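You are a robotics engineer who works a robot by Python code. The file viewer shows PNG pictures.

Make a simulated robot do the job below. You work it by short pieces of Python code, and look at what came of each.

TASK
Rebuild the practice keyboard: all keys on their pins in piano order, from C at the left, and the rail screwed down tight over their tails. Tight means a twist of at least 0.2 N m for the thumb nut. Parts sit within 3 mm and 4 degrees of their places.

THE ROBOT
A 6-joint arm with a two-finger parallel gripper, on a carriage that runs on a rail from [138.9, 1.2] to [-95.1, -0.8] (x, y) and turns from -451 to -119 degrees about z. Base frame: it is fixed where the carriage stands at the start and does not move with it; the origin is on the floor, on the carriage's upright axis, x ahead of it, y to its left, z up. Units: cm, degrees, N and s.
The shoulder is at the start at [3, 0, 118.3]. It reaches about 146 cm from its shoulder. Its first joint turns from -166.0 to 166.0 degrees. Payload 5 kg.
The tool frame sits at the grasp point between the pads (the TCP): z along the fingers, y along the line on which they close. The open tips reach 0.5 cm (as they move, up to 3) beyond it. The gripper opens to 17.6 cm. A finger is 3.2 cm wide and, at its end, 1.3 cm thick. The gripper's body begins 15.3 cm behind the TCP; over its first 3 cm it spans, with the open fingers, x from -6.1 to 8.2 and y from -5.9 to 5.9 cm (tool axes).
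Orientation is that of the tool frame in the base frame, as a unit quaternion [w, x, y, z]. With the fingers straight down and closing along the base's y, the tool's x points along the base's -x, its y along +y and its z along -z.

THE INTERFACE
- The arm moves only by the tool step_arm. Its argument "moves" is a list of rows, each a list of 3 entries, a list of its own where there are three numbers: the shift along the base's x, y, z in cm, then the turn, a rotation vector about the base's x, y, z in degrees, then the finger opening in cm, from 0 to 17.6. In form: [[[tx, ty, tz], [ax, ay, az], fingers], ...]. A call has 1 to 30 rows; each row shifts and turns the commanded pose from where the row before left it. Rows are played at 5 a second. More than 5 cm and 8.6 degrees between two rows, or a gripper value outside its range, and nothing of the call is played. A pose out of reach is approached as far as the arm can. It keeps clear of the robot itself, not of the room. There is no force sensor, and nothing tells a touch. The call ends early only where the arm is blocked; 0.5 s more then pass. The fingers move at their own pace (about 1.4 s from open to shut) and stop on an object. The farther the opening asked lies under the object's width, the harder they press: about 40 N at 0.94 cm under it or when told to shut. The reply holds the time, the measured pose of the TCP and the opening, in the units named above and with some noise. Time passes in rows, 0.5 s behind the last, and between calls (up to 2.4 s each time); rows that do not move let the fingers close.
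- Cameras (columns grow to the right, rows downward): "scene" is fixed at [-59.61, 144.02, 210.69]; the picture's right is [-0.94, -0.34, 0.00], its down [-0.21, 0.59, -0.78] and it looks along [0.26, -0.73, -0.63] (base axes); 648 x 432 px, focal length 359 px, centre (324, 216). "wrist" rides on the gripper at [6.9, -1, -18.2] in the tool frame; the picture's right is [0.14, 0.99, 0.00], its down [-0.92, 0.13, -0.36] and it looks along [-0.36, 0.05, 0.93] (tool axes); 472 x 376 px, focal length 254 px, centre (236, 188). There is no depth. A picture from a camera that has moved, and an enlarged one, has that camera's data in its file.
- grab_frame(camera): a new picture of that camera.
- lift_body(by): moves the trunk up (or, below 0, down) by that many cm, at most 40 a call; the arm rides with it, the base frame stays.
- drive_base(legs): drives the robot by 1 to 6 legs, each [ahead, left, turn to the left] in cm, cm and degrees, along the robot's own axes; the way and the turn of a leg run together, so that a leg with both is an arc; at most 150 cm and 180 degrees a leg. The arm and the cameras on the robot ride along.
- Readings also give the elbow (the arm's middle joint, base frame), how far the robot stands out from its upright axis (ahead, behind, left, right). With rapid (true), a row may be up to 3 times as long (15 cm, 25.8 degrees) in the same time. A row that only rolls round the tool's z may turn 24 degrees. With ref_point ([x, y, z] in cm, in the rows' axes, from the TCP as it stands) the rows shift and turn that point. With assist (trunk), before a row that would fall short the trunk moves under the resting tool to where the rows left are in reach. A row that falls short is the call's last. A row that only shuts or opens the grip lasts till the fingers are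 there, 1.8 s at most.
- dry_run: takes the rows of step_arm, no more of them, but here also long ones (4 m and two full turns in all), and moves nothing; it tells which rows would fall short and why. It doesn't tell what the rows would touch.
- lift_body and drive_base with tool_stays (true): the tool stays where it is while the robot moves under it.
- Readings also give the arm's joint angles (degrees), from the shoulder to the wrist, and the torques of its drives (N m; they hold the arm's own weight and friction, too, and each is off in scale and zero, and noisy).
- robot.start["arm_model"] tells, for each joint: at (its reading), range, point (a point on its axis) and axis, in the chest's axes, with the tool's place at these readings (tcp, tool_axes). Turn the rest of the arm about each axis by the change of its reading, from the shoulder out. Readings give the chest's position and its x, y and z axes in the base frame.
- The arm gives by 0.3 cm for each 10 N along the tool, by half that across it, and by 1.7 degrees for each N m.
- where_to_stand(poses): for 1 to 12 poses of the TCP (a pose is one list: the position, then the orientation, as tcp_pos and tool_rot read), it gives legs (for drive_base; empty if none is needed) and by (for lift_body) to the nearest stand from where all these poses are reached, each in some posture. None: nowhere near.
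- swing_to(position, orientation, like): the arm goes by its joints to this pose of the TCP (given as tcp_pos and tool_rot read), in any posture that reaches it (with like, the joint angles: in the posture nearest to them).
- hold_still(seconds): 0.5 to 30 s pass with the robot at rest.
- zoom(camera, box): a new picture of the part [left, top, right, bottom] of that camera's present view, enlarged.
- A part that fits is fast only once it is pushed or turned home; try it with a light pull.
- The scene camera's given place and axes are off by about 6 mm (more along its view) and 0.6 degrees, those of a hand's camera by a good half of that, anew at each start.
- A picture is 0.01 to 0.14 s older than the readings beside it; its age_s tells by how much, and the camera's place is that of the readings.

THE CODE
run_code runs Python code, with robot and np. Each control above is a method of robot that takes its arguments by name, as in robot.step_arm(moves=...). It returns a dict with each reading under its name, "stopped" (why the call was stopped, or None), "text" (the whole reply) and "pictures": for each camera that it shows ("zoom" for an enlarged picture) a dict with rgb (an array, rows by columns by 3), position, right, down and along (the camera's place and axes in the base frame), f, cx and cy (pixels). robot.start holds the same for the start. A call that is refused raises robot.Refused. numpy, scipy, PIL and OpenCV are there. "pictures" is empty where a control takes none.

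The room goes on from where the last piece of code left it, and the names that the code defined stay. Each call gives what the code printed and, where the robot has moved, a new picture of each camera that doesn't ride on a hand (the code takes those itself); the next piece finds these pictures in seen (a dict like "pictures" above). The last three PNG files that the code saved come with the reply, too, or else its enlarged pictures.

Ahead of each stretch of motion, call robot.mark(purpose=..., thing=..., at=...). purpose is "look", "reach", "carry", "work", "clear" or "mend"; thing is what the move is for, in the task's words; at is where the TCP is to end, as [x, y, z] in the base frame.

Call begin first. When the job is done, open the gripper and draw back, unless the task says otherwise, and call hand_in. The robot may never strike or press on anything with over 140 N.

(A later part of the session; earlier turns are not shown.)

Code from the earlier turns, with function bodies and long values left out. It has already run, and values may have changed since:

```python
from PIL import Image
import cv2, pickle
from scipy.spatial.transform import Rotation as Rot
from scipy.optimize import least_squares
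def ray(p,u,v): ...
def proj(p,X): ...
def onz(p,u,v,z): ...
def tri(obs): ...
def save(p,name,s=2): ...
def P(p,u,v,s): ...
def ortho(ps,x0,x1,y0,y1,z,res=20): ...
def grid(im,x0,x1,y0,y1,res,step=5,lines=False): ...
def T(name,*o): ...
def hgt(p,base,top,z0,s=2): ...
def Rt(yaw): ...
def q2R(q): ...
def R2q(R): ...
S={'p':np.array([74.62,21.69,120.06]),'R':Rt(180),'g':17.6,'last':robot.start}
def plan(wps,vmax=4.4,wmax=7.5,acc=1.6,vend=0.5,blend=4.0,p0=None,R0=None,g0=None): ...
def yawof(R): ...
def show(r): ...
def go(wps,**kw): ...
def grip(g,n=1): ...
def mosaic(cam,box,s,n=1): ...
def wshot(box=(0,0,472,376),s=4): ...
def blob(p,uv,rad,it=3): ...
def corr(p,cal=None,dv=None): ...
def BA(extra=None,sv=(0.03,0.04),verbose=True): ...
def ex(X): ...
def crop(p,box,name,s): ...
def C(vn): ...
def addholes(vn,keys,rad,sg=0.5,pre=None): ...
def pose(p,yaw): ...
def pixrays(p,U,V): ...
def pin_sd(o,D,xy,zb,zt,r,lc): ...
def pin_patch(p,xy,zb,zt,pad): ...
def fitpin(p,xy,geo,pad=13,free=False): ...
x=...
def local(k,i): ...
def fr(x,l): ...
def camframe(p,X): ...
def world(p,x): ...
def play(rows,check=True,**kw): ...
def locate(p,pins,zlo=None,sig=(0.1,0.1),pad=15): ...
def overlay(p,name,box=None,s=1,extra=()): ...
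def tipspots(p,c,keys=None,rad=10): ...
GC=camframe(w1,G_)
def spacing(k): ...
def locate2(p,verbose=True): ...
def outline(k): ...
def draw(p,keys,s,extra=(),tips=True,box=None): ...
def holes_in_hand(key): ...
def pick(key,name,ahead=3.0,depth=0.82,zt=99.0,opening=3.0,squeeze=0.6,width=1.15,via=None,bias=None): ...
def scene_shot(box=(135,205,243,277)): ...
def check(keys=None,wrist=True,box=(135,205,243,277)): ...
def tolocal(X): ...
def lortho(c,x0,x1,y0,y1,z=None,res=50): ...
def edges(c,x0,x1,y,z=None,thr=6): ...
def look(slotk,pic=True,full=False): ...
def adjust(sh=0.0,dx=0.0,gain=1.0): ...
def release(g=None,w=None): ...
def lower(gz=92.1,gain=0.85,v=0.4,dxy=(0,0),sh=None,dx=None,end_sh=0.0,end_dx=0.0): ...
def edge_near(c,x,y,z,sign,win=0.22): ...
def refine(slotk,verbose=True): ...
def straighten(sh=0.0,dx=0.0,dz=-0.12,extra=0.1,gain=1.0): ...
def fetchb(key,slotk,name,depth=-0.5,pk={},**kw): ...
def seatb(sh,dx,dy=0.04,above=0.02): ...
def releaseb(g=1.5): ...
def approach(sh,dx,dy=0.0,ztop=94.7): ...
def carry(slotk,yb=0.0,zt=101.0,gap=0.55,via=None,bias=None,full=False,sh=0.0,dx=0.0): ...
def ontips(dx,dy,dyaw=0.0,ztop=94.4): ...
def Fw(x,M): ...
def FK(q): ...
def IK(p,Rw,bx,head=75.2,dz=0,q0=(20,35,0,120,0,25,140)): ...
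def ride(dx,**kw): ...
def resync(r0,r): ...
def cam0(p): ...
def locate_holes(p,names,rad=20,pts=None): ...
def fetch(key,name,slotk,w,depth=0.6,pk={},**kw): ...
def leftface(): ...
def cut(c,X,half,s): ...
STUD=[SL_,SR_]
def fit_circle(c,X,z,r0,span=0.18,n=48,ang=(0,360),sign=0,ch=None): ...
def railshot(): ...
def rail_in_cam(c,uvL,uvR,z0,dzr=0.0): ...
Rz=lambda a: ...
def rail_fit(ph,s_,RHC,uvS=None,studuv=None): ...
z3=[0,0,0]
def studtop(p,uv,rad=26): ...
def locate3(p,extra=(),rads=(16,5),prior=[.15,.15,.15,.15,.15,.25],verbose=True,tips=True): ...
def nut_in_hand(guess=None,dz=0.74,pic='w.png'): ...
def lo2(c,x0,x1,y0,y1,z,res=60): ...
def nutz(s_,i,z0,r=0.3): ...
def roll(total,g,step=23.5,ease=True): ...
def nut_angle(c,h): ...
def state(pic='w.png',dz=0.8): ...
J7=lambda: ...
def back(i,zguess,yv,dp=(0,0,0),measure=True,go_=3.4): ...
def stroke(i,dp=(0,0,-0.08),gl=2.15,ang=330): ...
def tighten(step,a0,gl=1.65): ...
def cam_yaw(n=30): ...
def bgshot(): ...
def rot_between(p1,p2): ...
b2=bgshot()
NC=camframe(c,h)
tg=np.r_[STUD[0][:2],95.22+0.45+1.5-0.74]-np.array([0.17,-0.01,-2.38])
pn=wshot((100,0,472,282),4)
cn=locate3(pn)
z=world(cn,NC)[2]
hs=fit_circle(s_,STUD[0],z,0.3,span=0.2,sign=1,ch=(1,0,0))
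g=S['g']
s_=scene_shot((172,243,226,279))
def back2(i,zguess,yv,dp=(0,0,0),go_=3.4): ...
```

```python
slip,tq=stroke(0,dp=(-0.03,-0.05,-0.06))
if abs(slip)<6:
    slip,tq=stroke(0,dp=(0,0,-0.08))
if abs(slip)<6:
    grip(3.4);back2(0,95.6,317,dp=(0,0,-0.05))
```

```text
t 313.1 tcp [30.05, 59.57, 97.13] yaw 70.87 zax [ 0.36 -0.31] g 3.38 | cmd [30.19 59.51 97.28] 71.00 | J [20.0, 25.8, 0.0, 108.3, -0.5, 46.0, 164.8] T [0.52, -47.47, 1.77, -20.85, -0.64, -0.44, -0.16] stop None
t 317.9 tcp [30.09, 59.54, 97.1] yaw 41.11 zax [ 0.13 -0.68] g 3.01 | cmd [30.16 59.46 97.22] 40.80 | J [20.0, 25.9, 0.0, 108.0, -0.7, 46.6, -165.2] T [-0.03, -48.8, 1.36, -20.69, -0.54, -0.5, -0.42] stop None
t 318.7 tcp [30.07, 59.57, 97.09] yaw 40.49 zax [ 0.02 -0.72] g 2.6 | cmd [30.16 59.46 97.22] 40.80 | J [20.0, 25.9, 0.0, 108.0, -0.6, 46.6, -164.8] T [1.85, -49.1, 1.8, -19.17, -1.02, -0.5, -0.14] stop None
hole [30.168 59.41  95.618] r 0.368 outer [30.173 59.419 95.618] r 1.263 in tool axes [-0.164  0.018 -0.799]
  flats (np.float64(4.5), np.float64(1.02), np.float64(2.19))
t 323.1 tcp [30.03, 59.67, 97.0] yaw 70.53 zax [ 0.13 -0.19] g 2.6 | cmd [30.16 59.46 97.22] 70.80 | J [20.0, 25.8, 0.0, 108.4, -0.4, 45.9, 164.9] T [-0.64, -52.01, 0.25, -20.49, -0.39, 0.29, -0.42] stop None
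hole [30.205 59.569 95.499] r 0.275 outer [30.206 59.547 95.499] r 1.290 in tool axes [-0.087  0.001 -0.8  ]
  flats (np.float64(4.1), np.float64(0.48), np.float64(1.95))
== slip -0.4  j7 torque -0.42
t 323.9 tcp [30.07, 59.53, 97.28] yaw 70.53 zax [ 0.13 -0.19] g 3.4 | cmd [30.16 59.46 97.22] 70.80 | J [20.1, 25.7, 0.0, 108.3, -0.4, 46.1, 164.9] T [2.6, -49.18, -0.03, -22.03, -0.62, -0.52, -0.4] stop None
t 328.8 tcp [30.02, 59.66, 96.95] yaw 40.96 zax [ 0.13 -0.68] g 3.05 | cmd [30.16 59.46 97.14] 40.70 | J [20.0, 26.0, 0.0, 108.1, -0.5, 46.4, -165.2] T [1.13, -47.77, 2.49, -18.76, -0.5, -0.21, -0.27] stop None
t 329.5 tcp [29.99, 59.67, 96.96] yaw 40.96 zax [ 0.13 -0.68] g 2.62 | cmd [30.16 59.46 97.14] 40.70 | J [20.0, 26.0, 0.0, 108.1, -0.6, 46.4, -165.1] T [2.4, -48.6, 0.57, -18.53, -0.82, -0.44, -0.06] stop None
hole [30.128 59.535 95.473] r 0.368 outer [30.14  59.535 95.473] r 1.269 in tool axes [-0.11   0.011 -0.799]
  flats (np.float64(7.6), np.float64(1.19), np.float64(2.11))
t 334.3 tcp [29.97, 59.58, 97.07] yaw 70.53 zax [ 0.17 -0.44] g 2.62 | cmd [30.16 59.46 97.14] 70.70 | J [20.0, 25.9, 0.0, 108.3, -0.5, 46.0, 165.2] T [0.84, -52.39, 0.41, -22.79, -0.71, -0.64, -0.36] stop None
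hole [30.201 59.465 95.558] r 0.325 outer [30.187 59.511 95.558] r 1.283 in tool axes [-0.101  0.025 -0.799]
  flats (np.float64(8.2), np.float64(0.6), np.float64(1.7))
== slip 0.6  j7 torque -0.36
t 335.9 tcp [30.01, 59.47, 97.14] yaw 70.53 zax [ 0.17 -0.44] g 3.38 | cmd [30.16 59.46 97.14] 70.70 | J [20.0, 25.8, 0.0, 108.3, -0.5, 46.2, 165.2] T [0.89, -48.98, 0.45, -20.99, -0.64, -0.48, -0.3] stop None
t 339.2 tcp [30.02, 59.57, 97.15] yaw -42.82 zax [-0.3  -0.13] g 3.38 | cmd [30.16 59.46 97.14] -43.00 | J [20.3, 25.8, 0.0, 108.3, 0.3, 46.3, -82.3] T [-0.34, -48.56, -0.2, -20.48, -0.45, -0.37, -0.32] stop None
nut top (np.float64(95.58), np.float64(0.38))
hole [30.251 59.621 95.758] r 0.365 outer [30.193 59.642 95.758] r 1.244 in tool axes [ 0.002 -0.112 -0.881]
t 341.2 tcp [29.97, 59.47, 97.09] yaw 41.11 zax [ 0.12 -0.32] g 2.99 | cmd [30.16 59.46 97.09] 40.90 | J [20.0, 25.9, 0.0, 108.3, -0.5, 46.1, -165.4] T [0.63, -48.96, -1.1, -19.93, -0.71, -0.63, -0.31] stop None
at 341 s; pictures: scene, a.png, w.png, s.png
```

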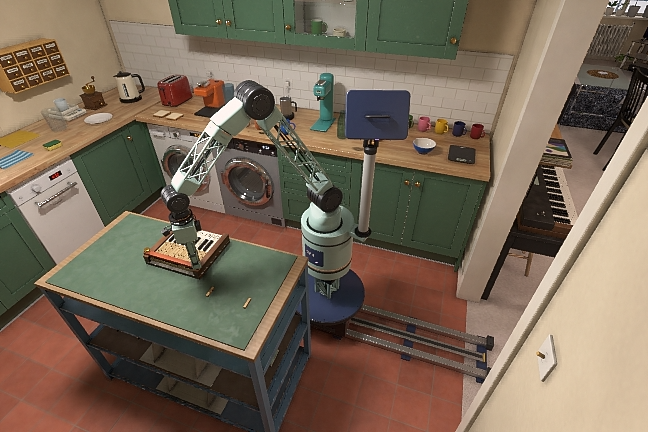

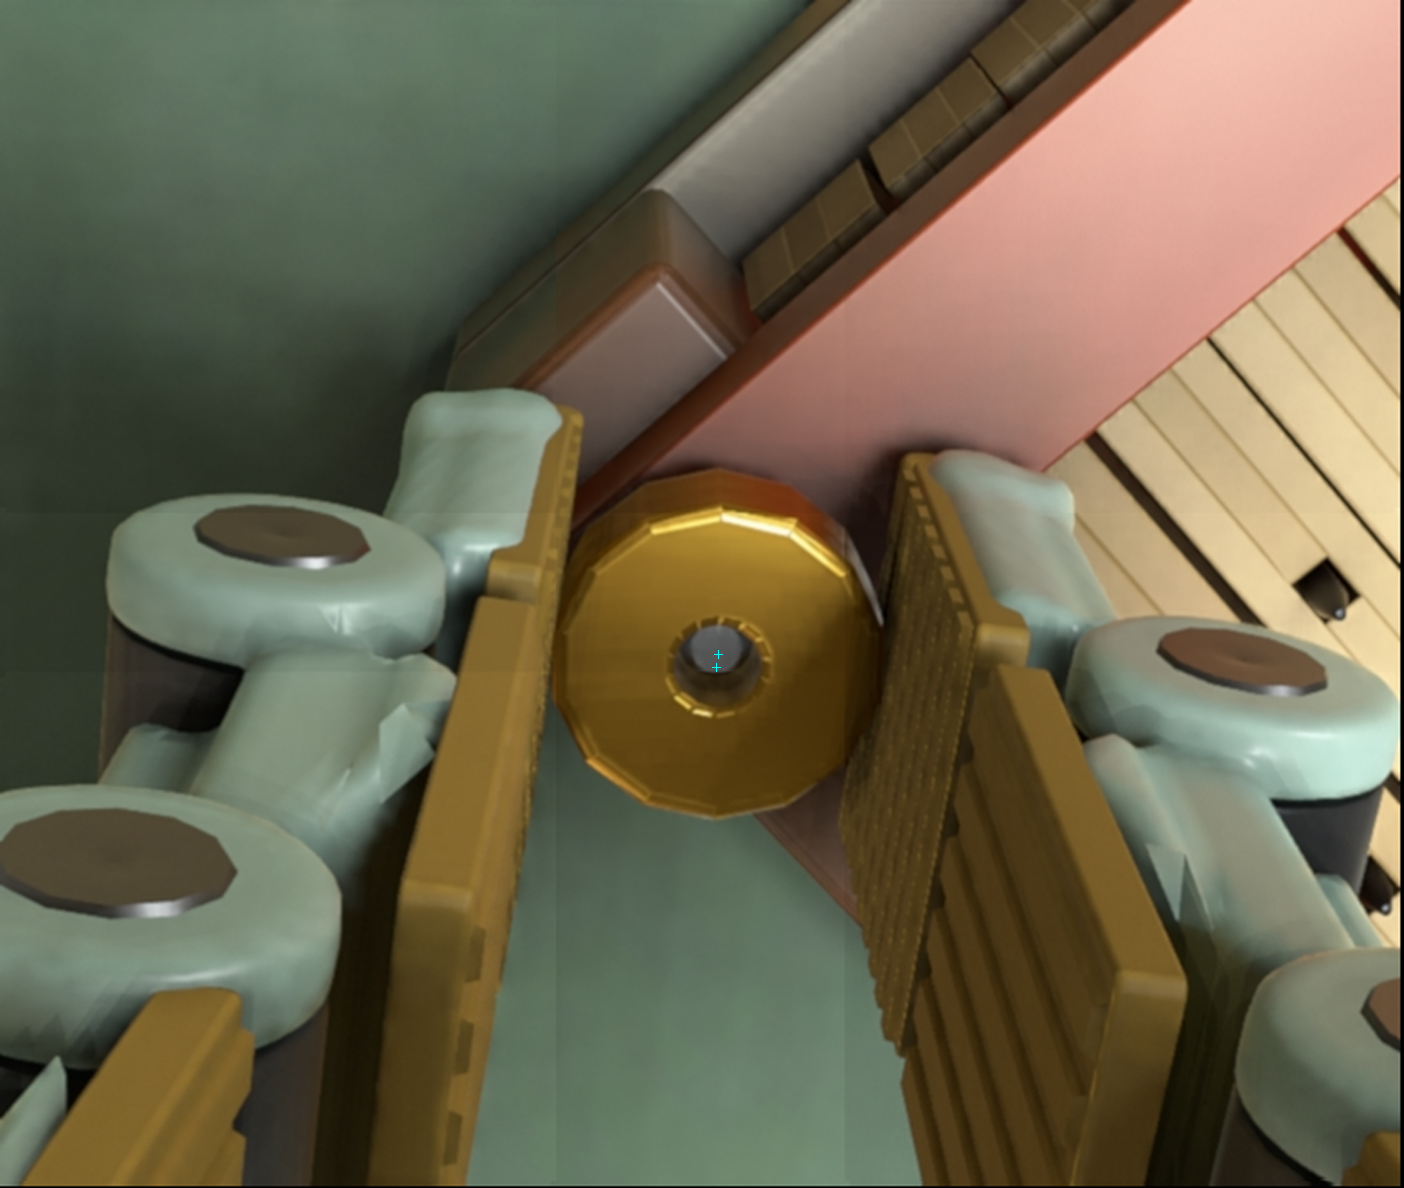

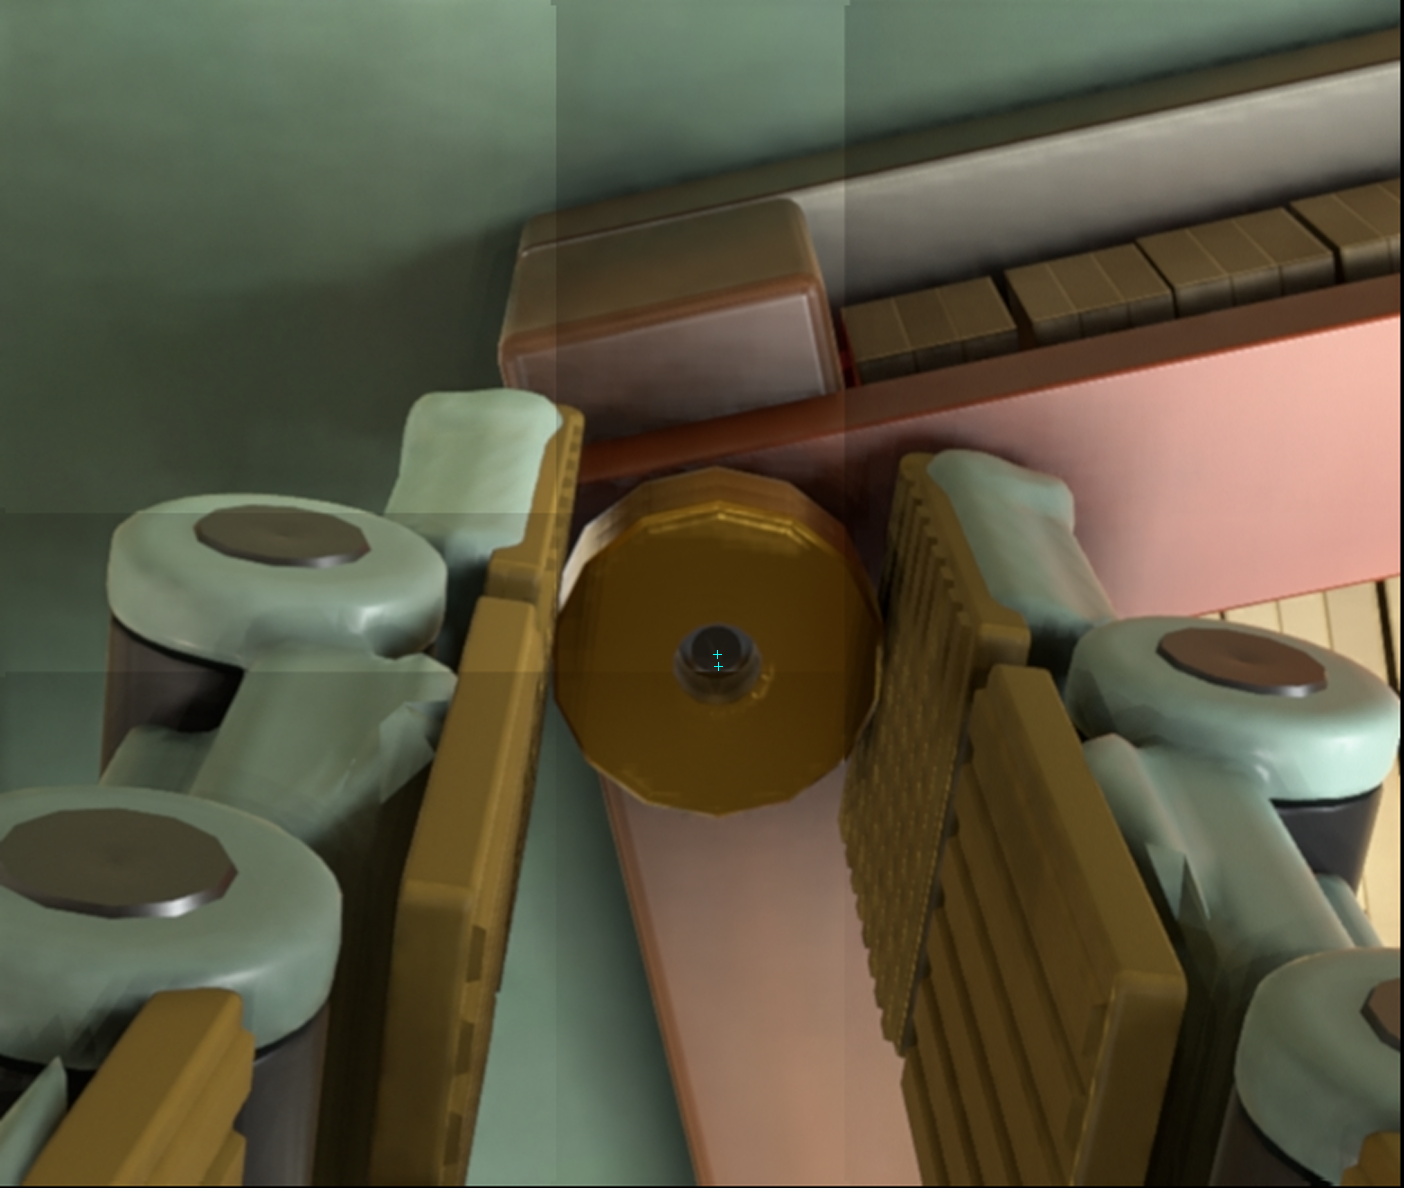

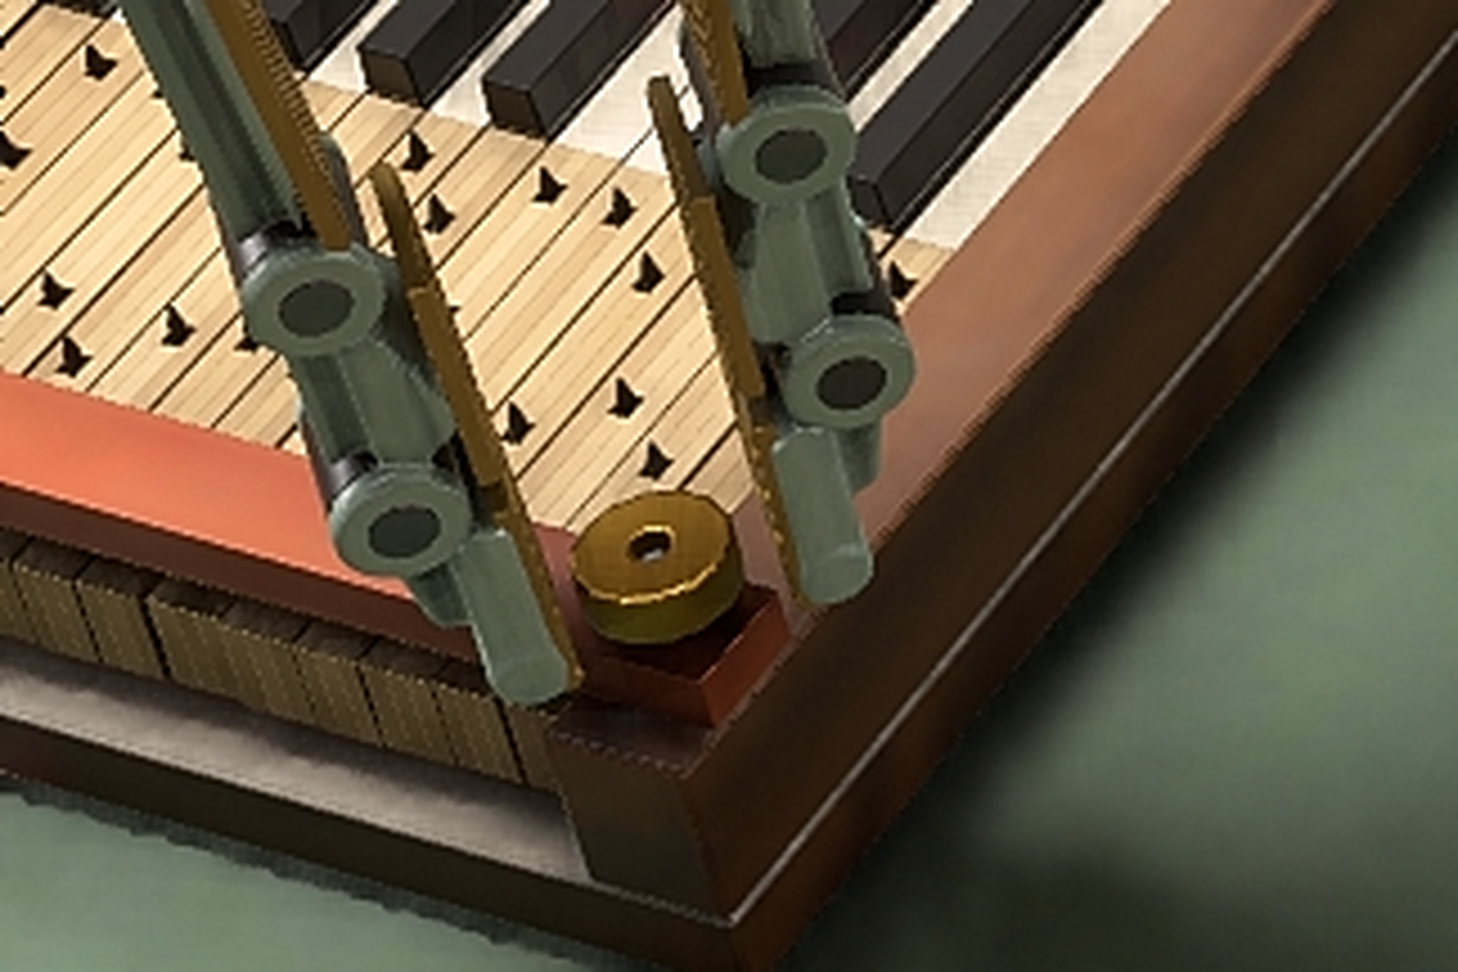

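```python
grip(1.2);a=state('a.png');tot=0
for step in(100,44,44,44,44,44):
    a,slip=tighten(step,a,gl=1.2);tot+=step
    lag=(yawof(q2R(S['last']['tool_rot']))-yawof(S['R'])+180)%360-180
    if abs(slip)>3 or lag>0.45: break
print(tot)
```

```text
t 341.8 tcp [29.97, 59.47, 97.09] yaw 41.11 zax [ 0.12 -0.32] g 2.56 | cmd [30.16 59.46 97.09] 40.90 | J [20.0, 25.9, 0.0, 108.3, -0.5, 46.1, -165.4] T [1.75, -49.18, 1.77, -18.95, -0.77, -0.48, -0.42] stop None
hole [30.121 59.441 95.562] r 0.365 outer [30.122 59.445 95.562] r 1.259 in tool axes [-0.036  0.005 -0.8  ]
  flats (np.float64(11.8), np.float64(1.19), np.float64(1.97))
t 343.5 tcp [30.12, 59.56, 97.02] yaw -59.18 zax [-0.41 -0.03] g 2.56 | cmd [30.16 59.46 97.09] -59.10 | J [20.3, 25.9, 0.0, 108.2, 0.5, 46.2, -66.1] T [0.97, -50.45, 1.6, -19.23, -0.35, -0.42, -0.47] stop None
hole [30.268 59.543 95.513] r 0.385 outer [30.235 59.559 95.513] r 1.248 in tool axes [-0.007  0.003 -0.8  ]
  flats (np.float64(12.4), np.float64(0.52), np.float64(1.83))
== step 100 slip 0.6 lag -0.08 j7 torque -0.47
t 344.6 tcp [30.16, 59.55, 97.01] yaw -103.24 zax [-0.46  0.22] g 2.56 | cmd [30.16 59.46 97.09] -103.10 | J [20.4, 25.8, 0.0, 108.5, 0.7, 45.7, -22.4] T [0.77, -50.33, 1.33, -21.29, -0.16, -0.39, -0.47] stop None
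hole [30.273 59.568 95.53 ] r 0.290 outer [30.263 59.555 95.53 ] r 1.280 in tool axes [-0.013  0.001 -0.8  ]
  flats (np.float64(12.9), np.float64(0.7), np.float64(1.82))
== step 44 slip 0.5 lag -0.14 j7 torque -0.47
t 345.7 tcp [30.19, 59.56, 96.82] yaw -147.26 zax [0.06 0.61] g 2.56 | cmd [30.16 59.46 97.09] -147.10 | J [20.3, 25.6, 0.0, 108.9, 0.3, 45.0, 22.1] T [-1.07, -49.88, -0.07, -18.75, -0.19, 0.24, -0.14] stop None
hole [30.364 59.611 95.346] r 0.375 outer [30.327 59.613 95.346] r 1.272 in tool axes [-0.038 -0.011 -0.8  ]
  flats (np.float64(12.6), np.float64(1.56), np.float64(1.95))
== step 44 slip -0.3 lag -0.16 j7 torque -0.14
t 347.3 tcp [30.04, 59.58, 96.91] yaw 169.09 zax [0.24 0.09] g 2.56 | cmd [30.16 59.46 97.09] 168.90 | J [20.1, 25.6, 0.0, 108.8, -0.2, 45.3, 66.3] T [0.41, -52.86, 1.69, -21.21, -0.67, -0.75, -0.25] stop None
hole [30.336 59.587 95.438] r 0.385 outer [30.374 59.571 95.438] r 1.204 in tool axes [-0.104  0.007 -0.8  ]
  flats (np.float64(15.9), np.float64(0.71), np.float64(1.95))
== step 44 slip 3.3 lag 0.19 j7 torque -0.25
232
at 347 s; pictures: scene, a.png, w.png
```

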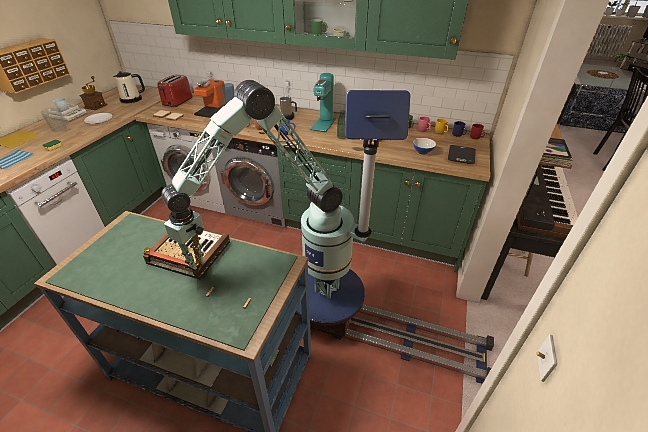

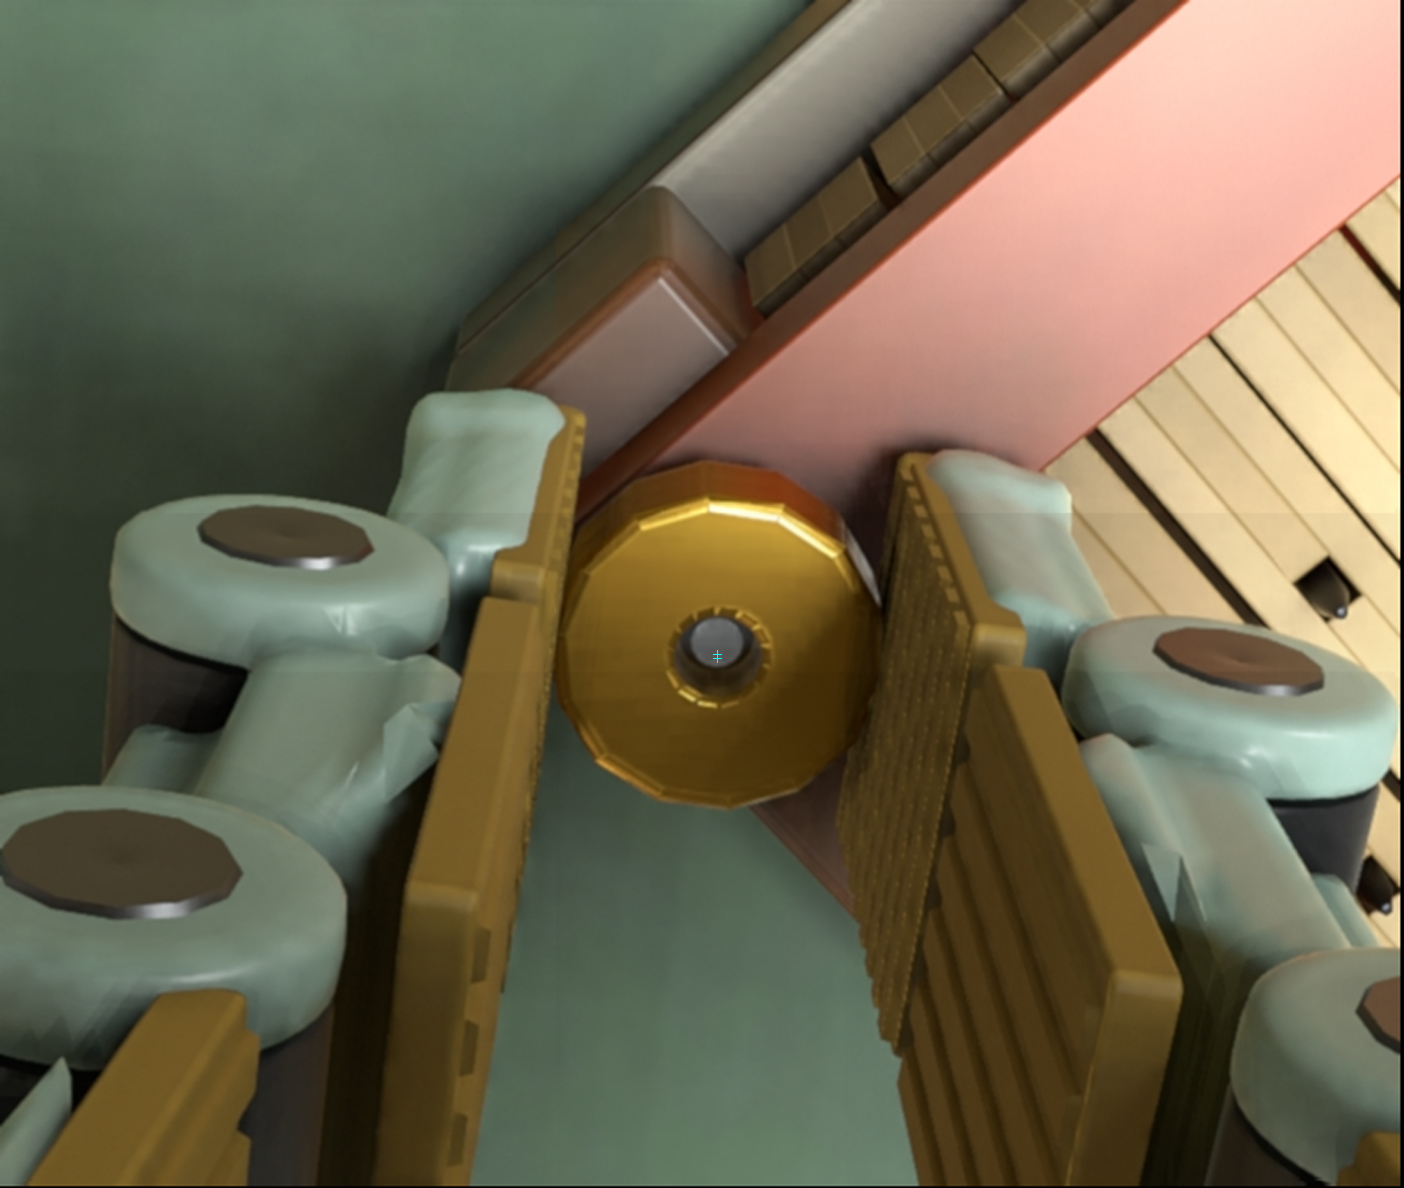

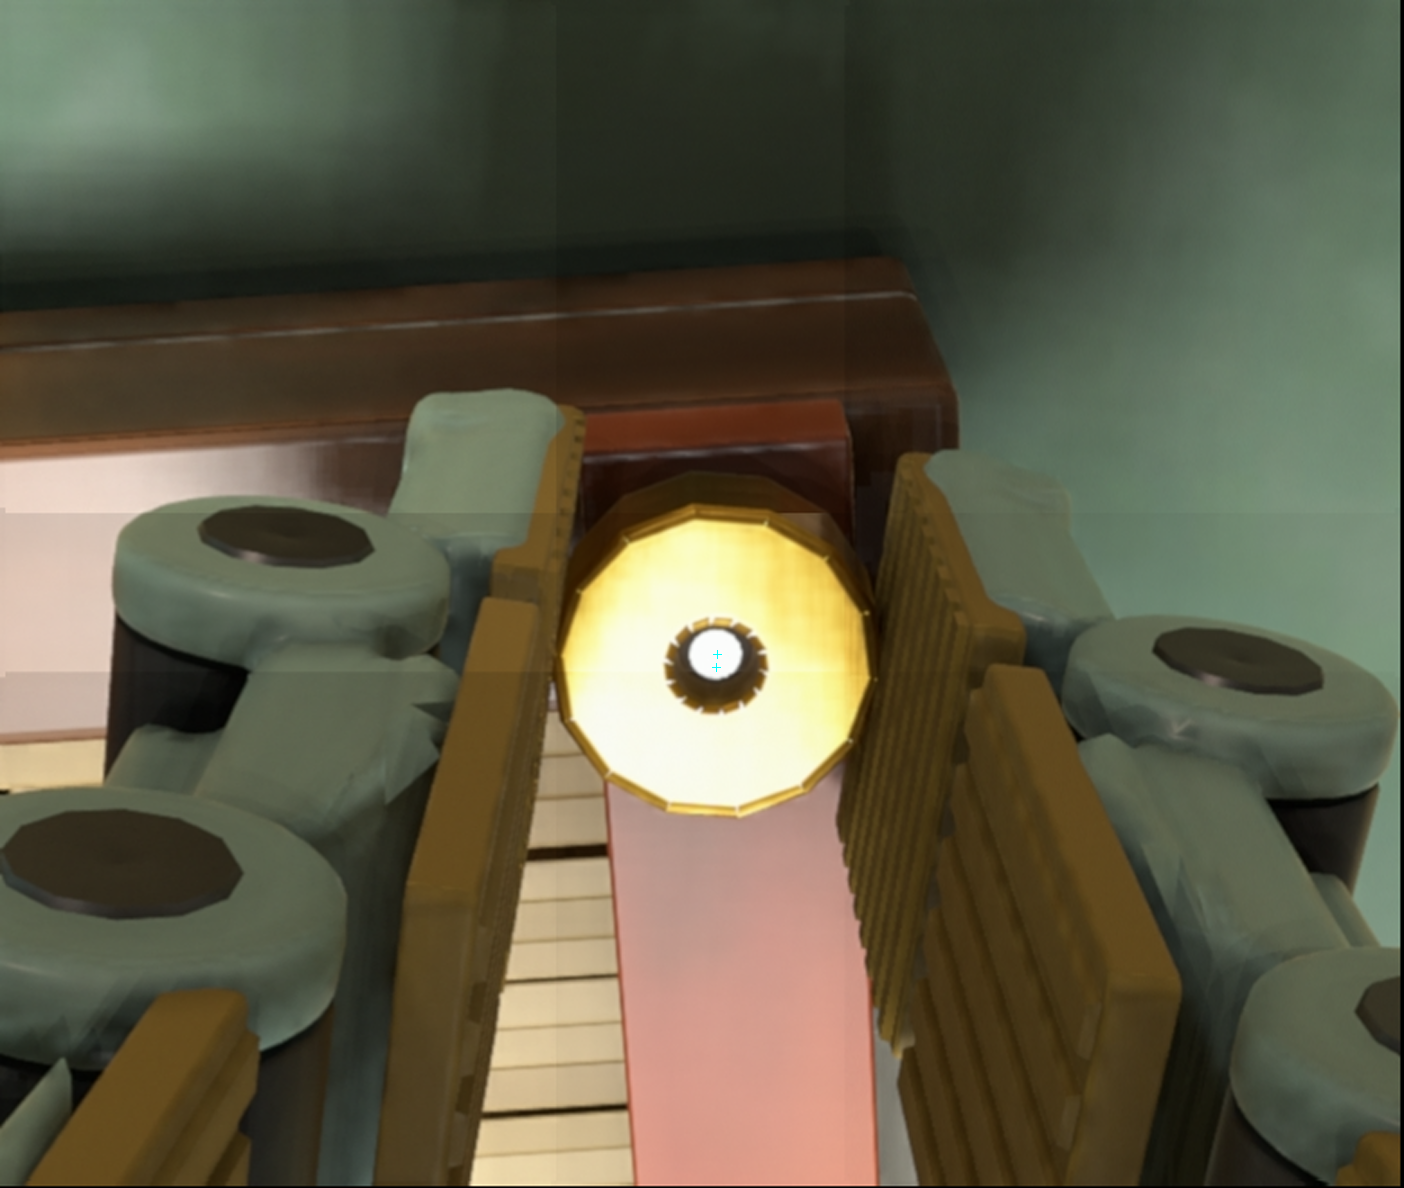

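```python
a,slip=tighten(18,a,gl=1.2)
```

```text
t 348.3 tcp [30.05, 59.58, 96.99] yaw 151.40 zax [ 0.11 -0.03] g 2.56 | cmd [30.16 59.46 97.09] 150.90 | J [20.1, 25.7, 0.0, 108.5, -0.3, 45.7, 84.2] T [0.02, -50.5, 2.1, -21.4, -0.36, -0.48, -0.4] stop None
hole [30.313 59.592 95.515] r 0.369 outer [30.297 59.579 95.515] r 1.175 in tool axes [-0.079  0.021 -0.8  ]
  flats (np.float64(5.2), np.float64(0.65), np.float64(2.11))
== step 18 slip 15.0 lag 0.50 j7 torque -0.40
at 348 s; pictures: scene, w.png
```

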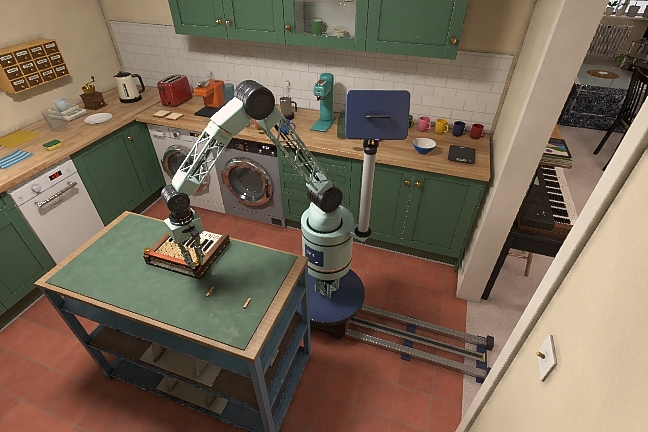

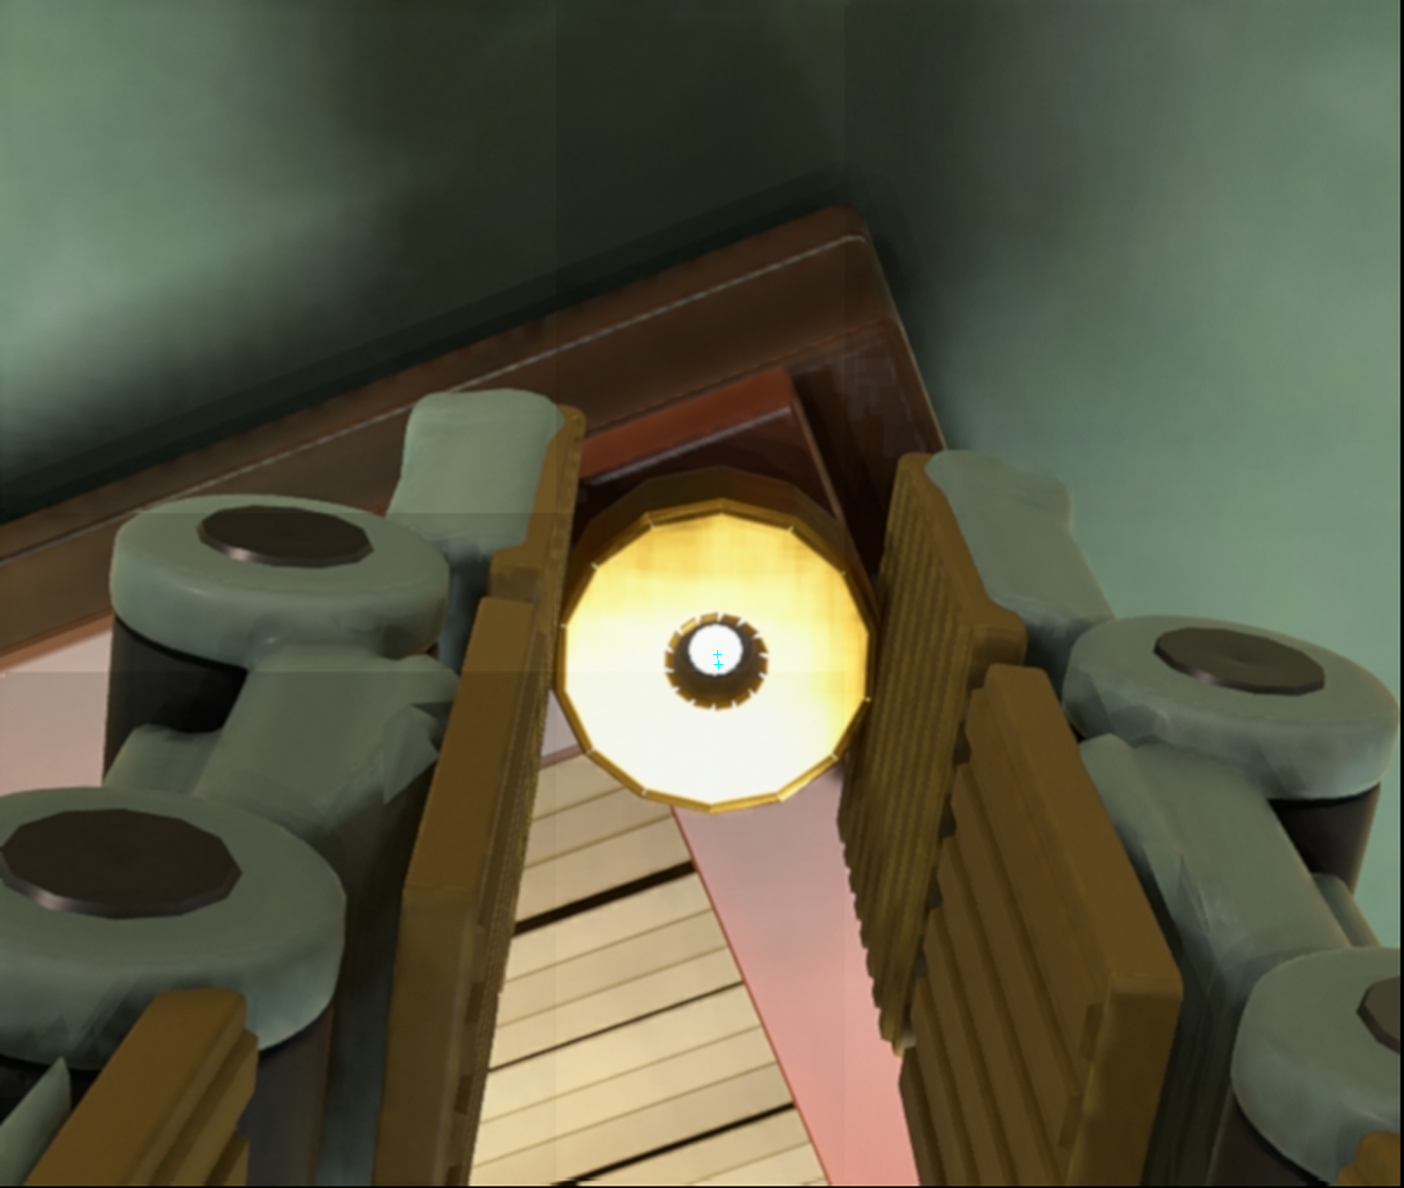

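```python
def bgshot(): return wshot((0,0,472,340),4)
def rot_between(p1,p2):
    c1=corr(p1,None,cam0(p1));g=world(c1,GC)
    g1=cv2.cvtColor(p1['rgb'],cv2.COLOR_RGB2GRAY);g2=cv2.cvtColor(p2['rgb'],cv2.COLOR_RGB2GRAY)
    hp=lambda a:np.clip(128+3*(a.astype(np.float32)-cv2.GaussianBlur(a.astype(np.float32),(0,0),6)),0,255).astype(np.uint8)
    g1,g2=hp(g1),hp(g2);mask=np.full(g1.shape,255,np.uint8)
    cv2.fillPoly(mask,[np.array([(195,145),(290,150),(345,205),(445,340),(30,340),(135,195)])*4],0)
    pts=cv2.goodFeaturesToTrack(g1,500,0.03,10,mask=mask);X=np.array([onz(c1,u+.5,v+.5,92.04) for u,v in pts[:,0]]);l=tolocal(X)
    m=(l[:,0]>0)&(l[:,0]<23.5)&(l[:,1]<7.3)&(l[:,1]>-13.5)
    pts=pts[m];X=X[m];q,st,_=cv2.calcOpticalFlowPyrLK(g1,g2,pts,None,winSize=(25,25),maxLevel=3)
    ok=st[:,0]>0;X=X[ok];uv=q[ok,0]+.5
    def f(x):
        c=dict(c1);Rm=Rot.from_rotvec(np.radians(x[3:])).as_matrix();c['position']=g+Rm@(c1['position']-g)+x[:3]
        for n in('right','down','along'): c[n]=Rm@c1[n]
        return np.r_[((proj(c,X)-uv)/0.3).ravel(),x/[.3,.3,.3,.3,.3,3]]
    s=least_squares(f,np.zeros(6),loss='soft_l1');cov=np.linalg.inv(s.jac.T@s.jac)
    print(len(X),'points; hand moved',s.x.round(3),'sd yaw %.3f'%np.sqrt(cov[5,5]),'res %.2f'%(np.median(np.abs(s.fun))*0.3));return s.x
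a,slip=tighten(16,a,gl=1.2)
b1=bgshot()
r=grip(3.3);b2=bgshot();x=rot_between(b1,b2);print('twist %.2f N m'%(-x[5]/1.7));save(b2,'a.png',0.8)
s_=scene_shot((172,243,226,279));save(s_,'s.png',4.5);print('nut top',nutz(s_,0,95.52))
```

```text
t 349.3 tcp [30.01, 59.6, 97.01] yaw 134.82 zax [ 0.89 -0.25] g 2.57 | cmd [30.16 59.46 97.09] 134.90 | J [19.8, 25.6, 0.0, 108.8, -1.2, 45.3, 101.5] T [1.19, -51.14, 1.52, -21.64, -0.08, -0.49, -0.32] stop None
hole [30.291 59.593 95.517] r 0.384 outer [30.297 59.538 95.517] r 1.197 in tool axes [-0.079  0.015 -0.799]
  flats (np.float64(21.0), np.float64(0.44), np.float64(1.92))
== step 16 slip 15.8 lag -0.08 j7 torque -0.32
t 350.7 tcp [30.0, 59.54, 96.95] yaw 135.08 zax [0.45 0.19] g 3.32 | cmd [30.16 59.46 97.09] 134.90 | J [20.0, 25.6, 0.0, 108.9, -0.4, 45.2, 100.7] T [1.35, -47.91, 1.79, -19.98, -0.56, -0.24, -0.19] stop None
Traceback (most recent call last):
  File "code127", line 20, in <module>
    r=grip(3.3);b2=bgshot();x=rot_between(b1,b2);print('twist %.2f N m'%(-x[5]/1.7));save(b2,'a.png',0.8)
                              ~~~~~~~~~~~^^^^^^^
  File "code127", line 11, in rot_between
    ok=st[:,0]>0;X=X[ok];uv=q[ok,0]+.5
       ~~^^^^^
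TypeError: 'NoneType' object is not subscriptable
at 351 s; pictures: scene, w.png
```

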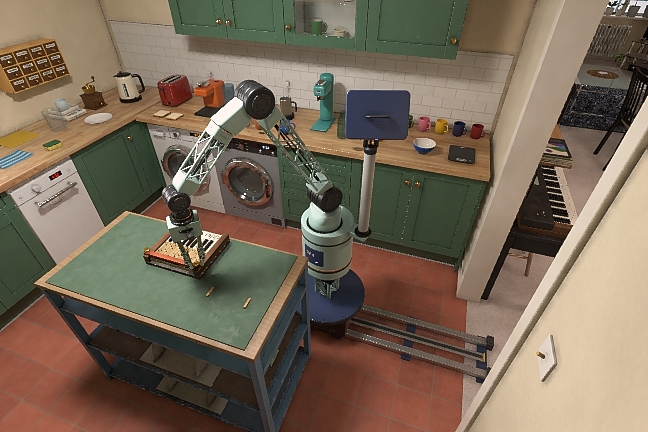

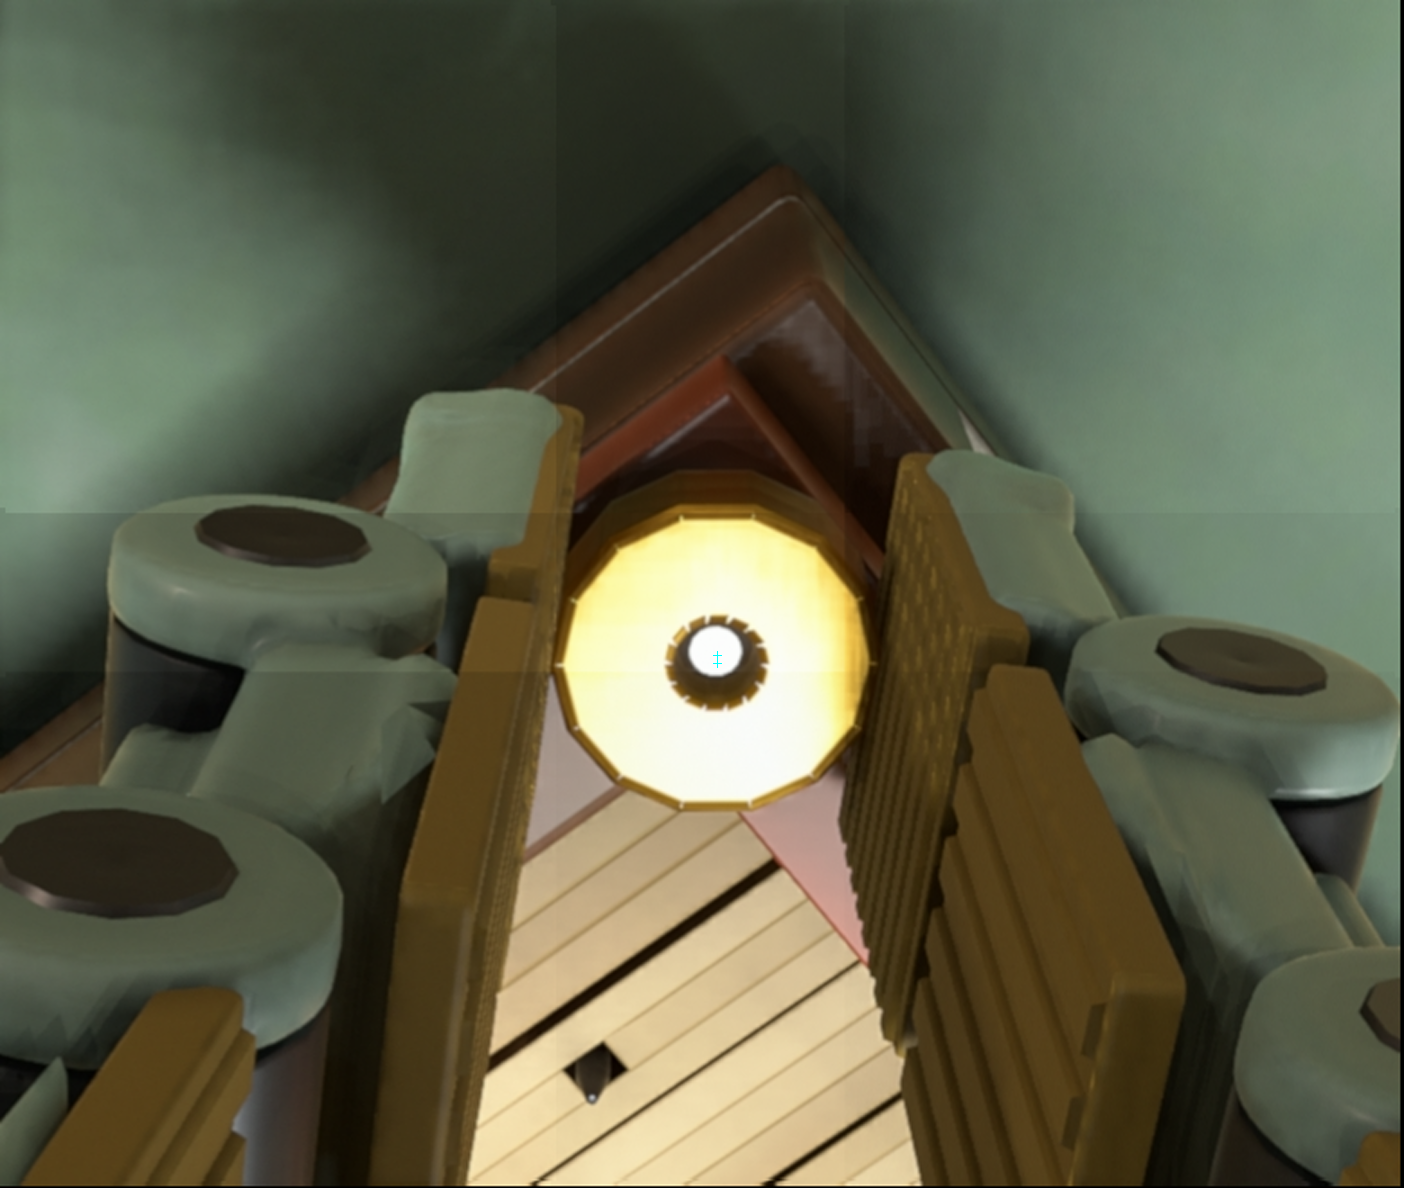

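```python
save(b2,'a.png',0.8)
s_=scene_shot((172,243,226,279));save(s_,'s.png',4.5);print('nut top',nutz(s_,0,95.52))
```

```text
nut top (np.float64(95.495), np.float64(0.02))
at 351 s; pictures: a.png, s.png
```

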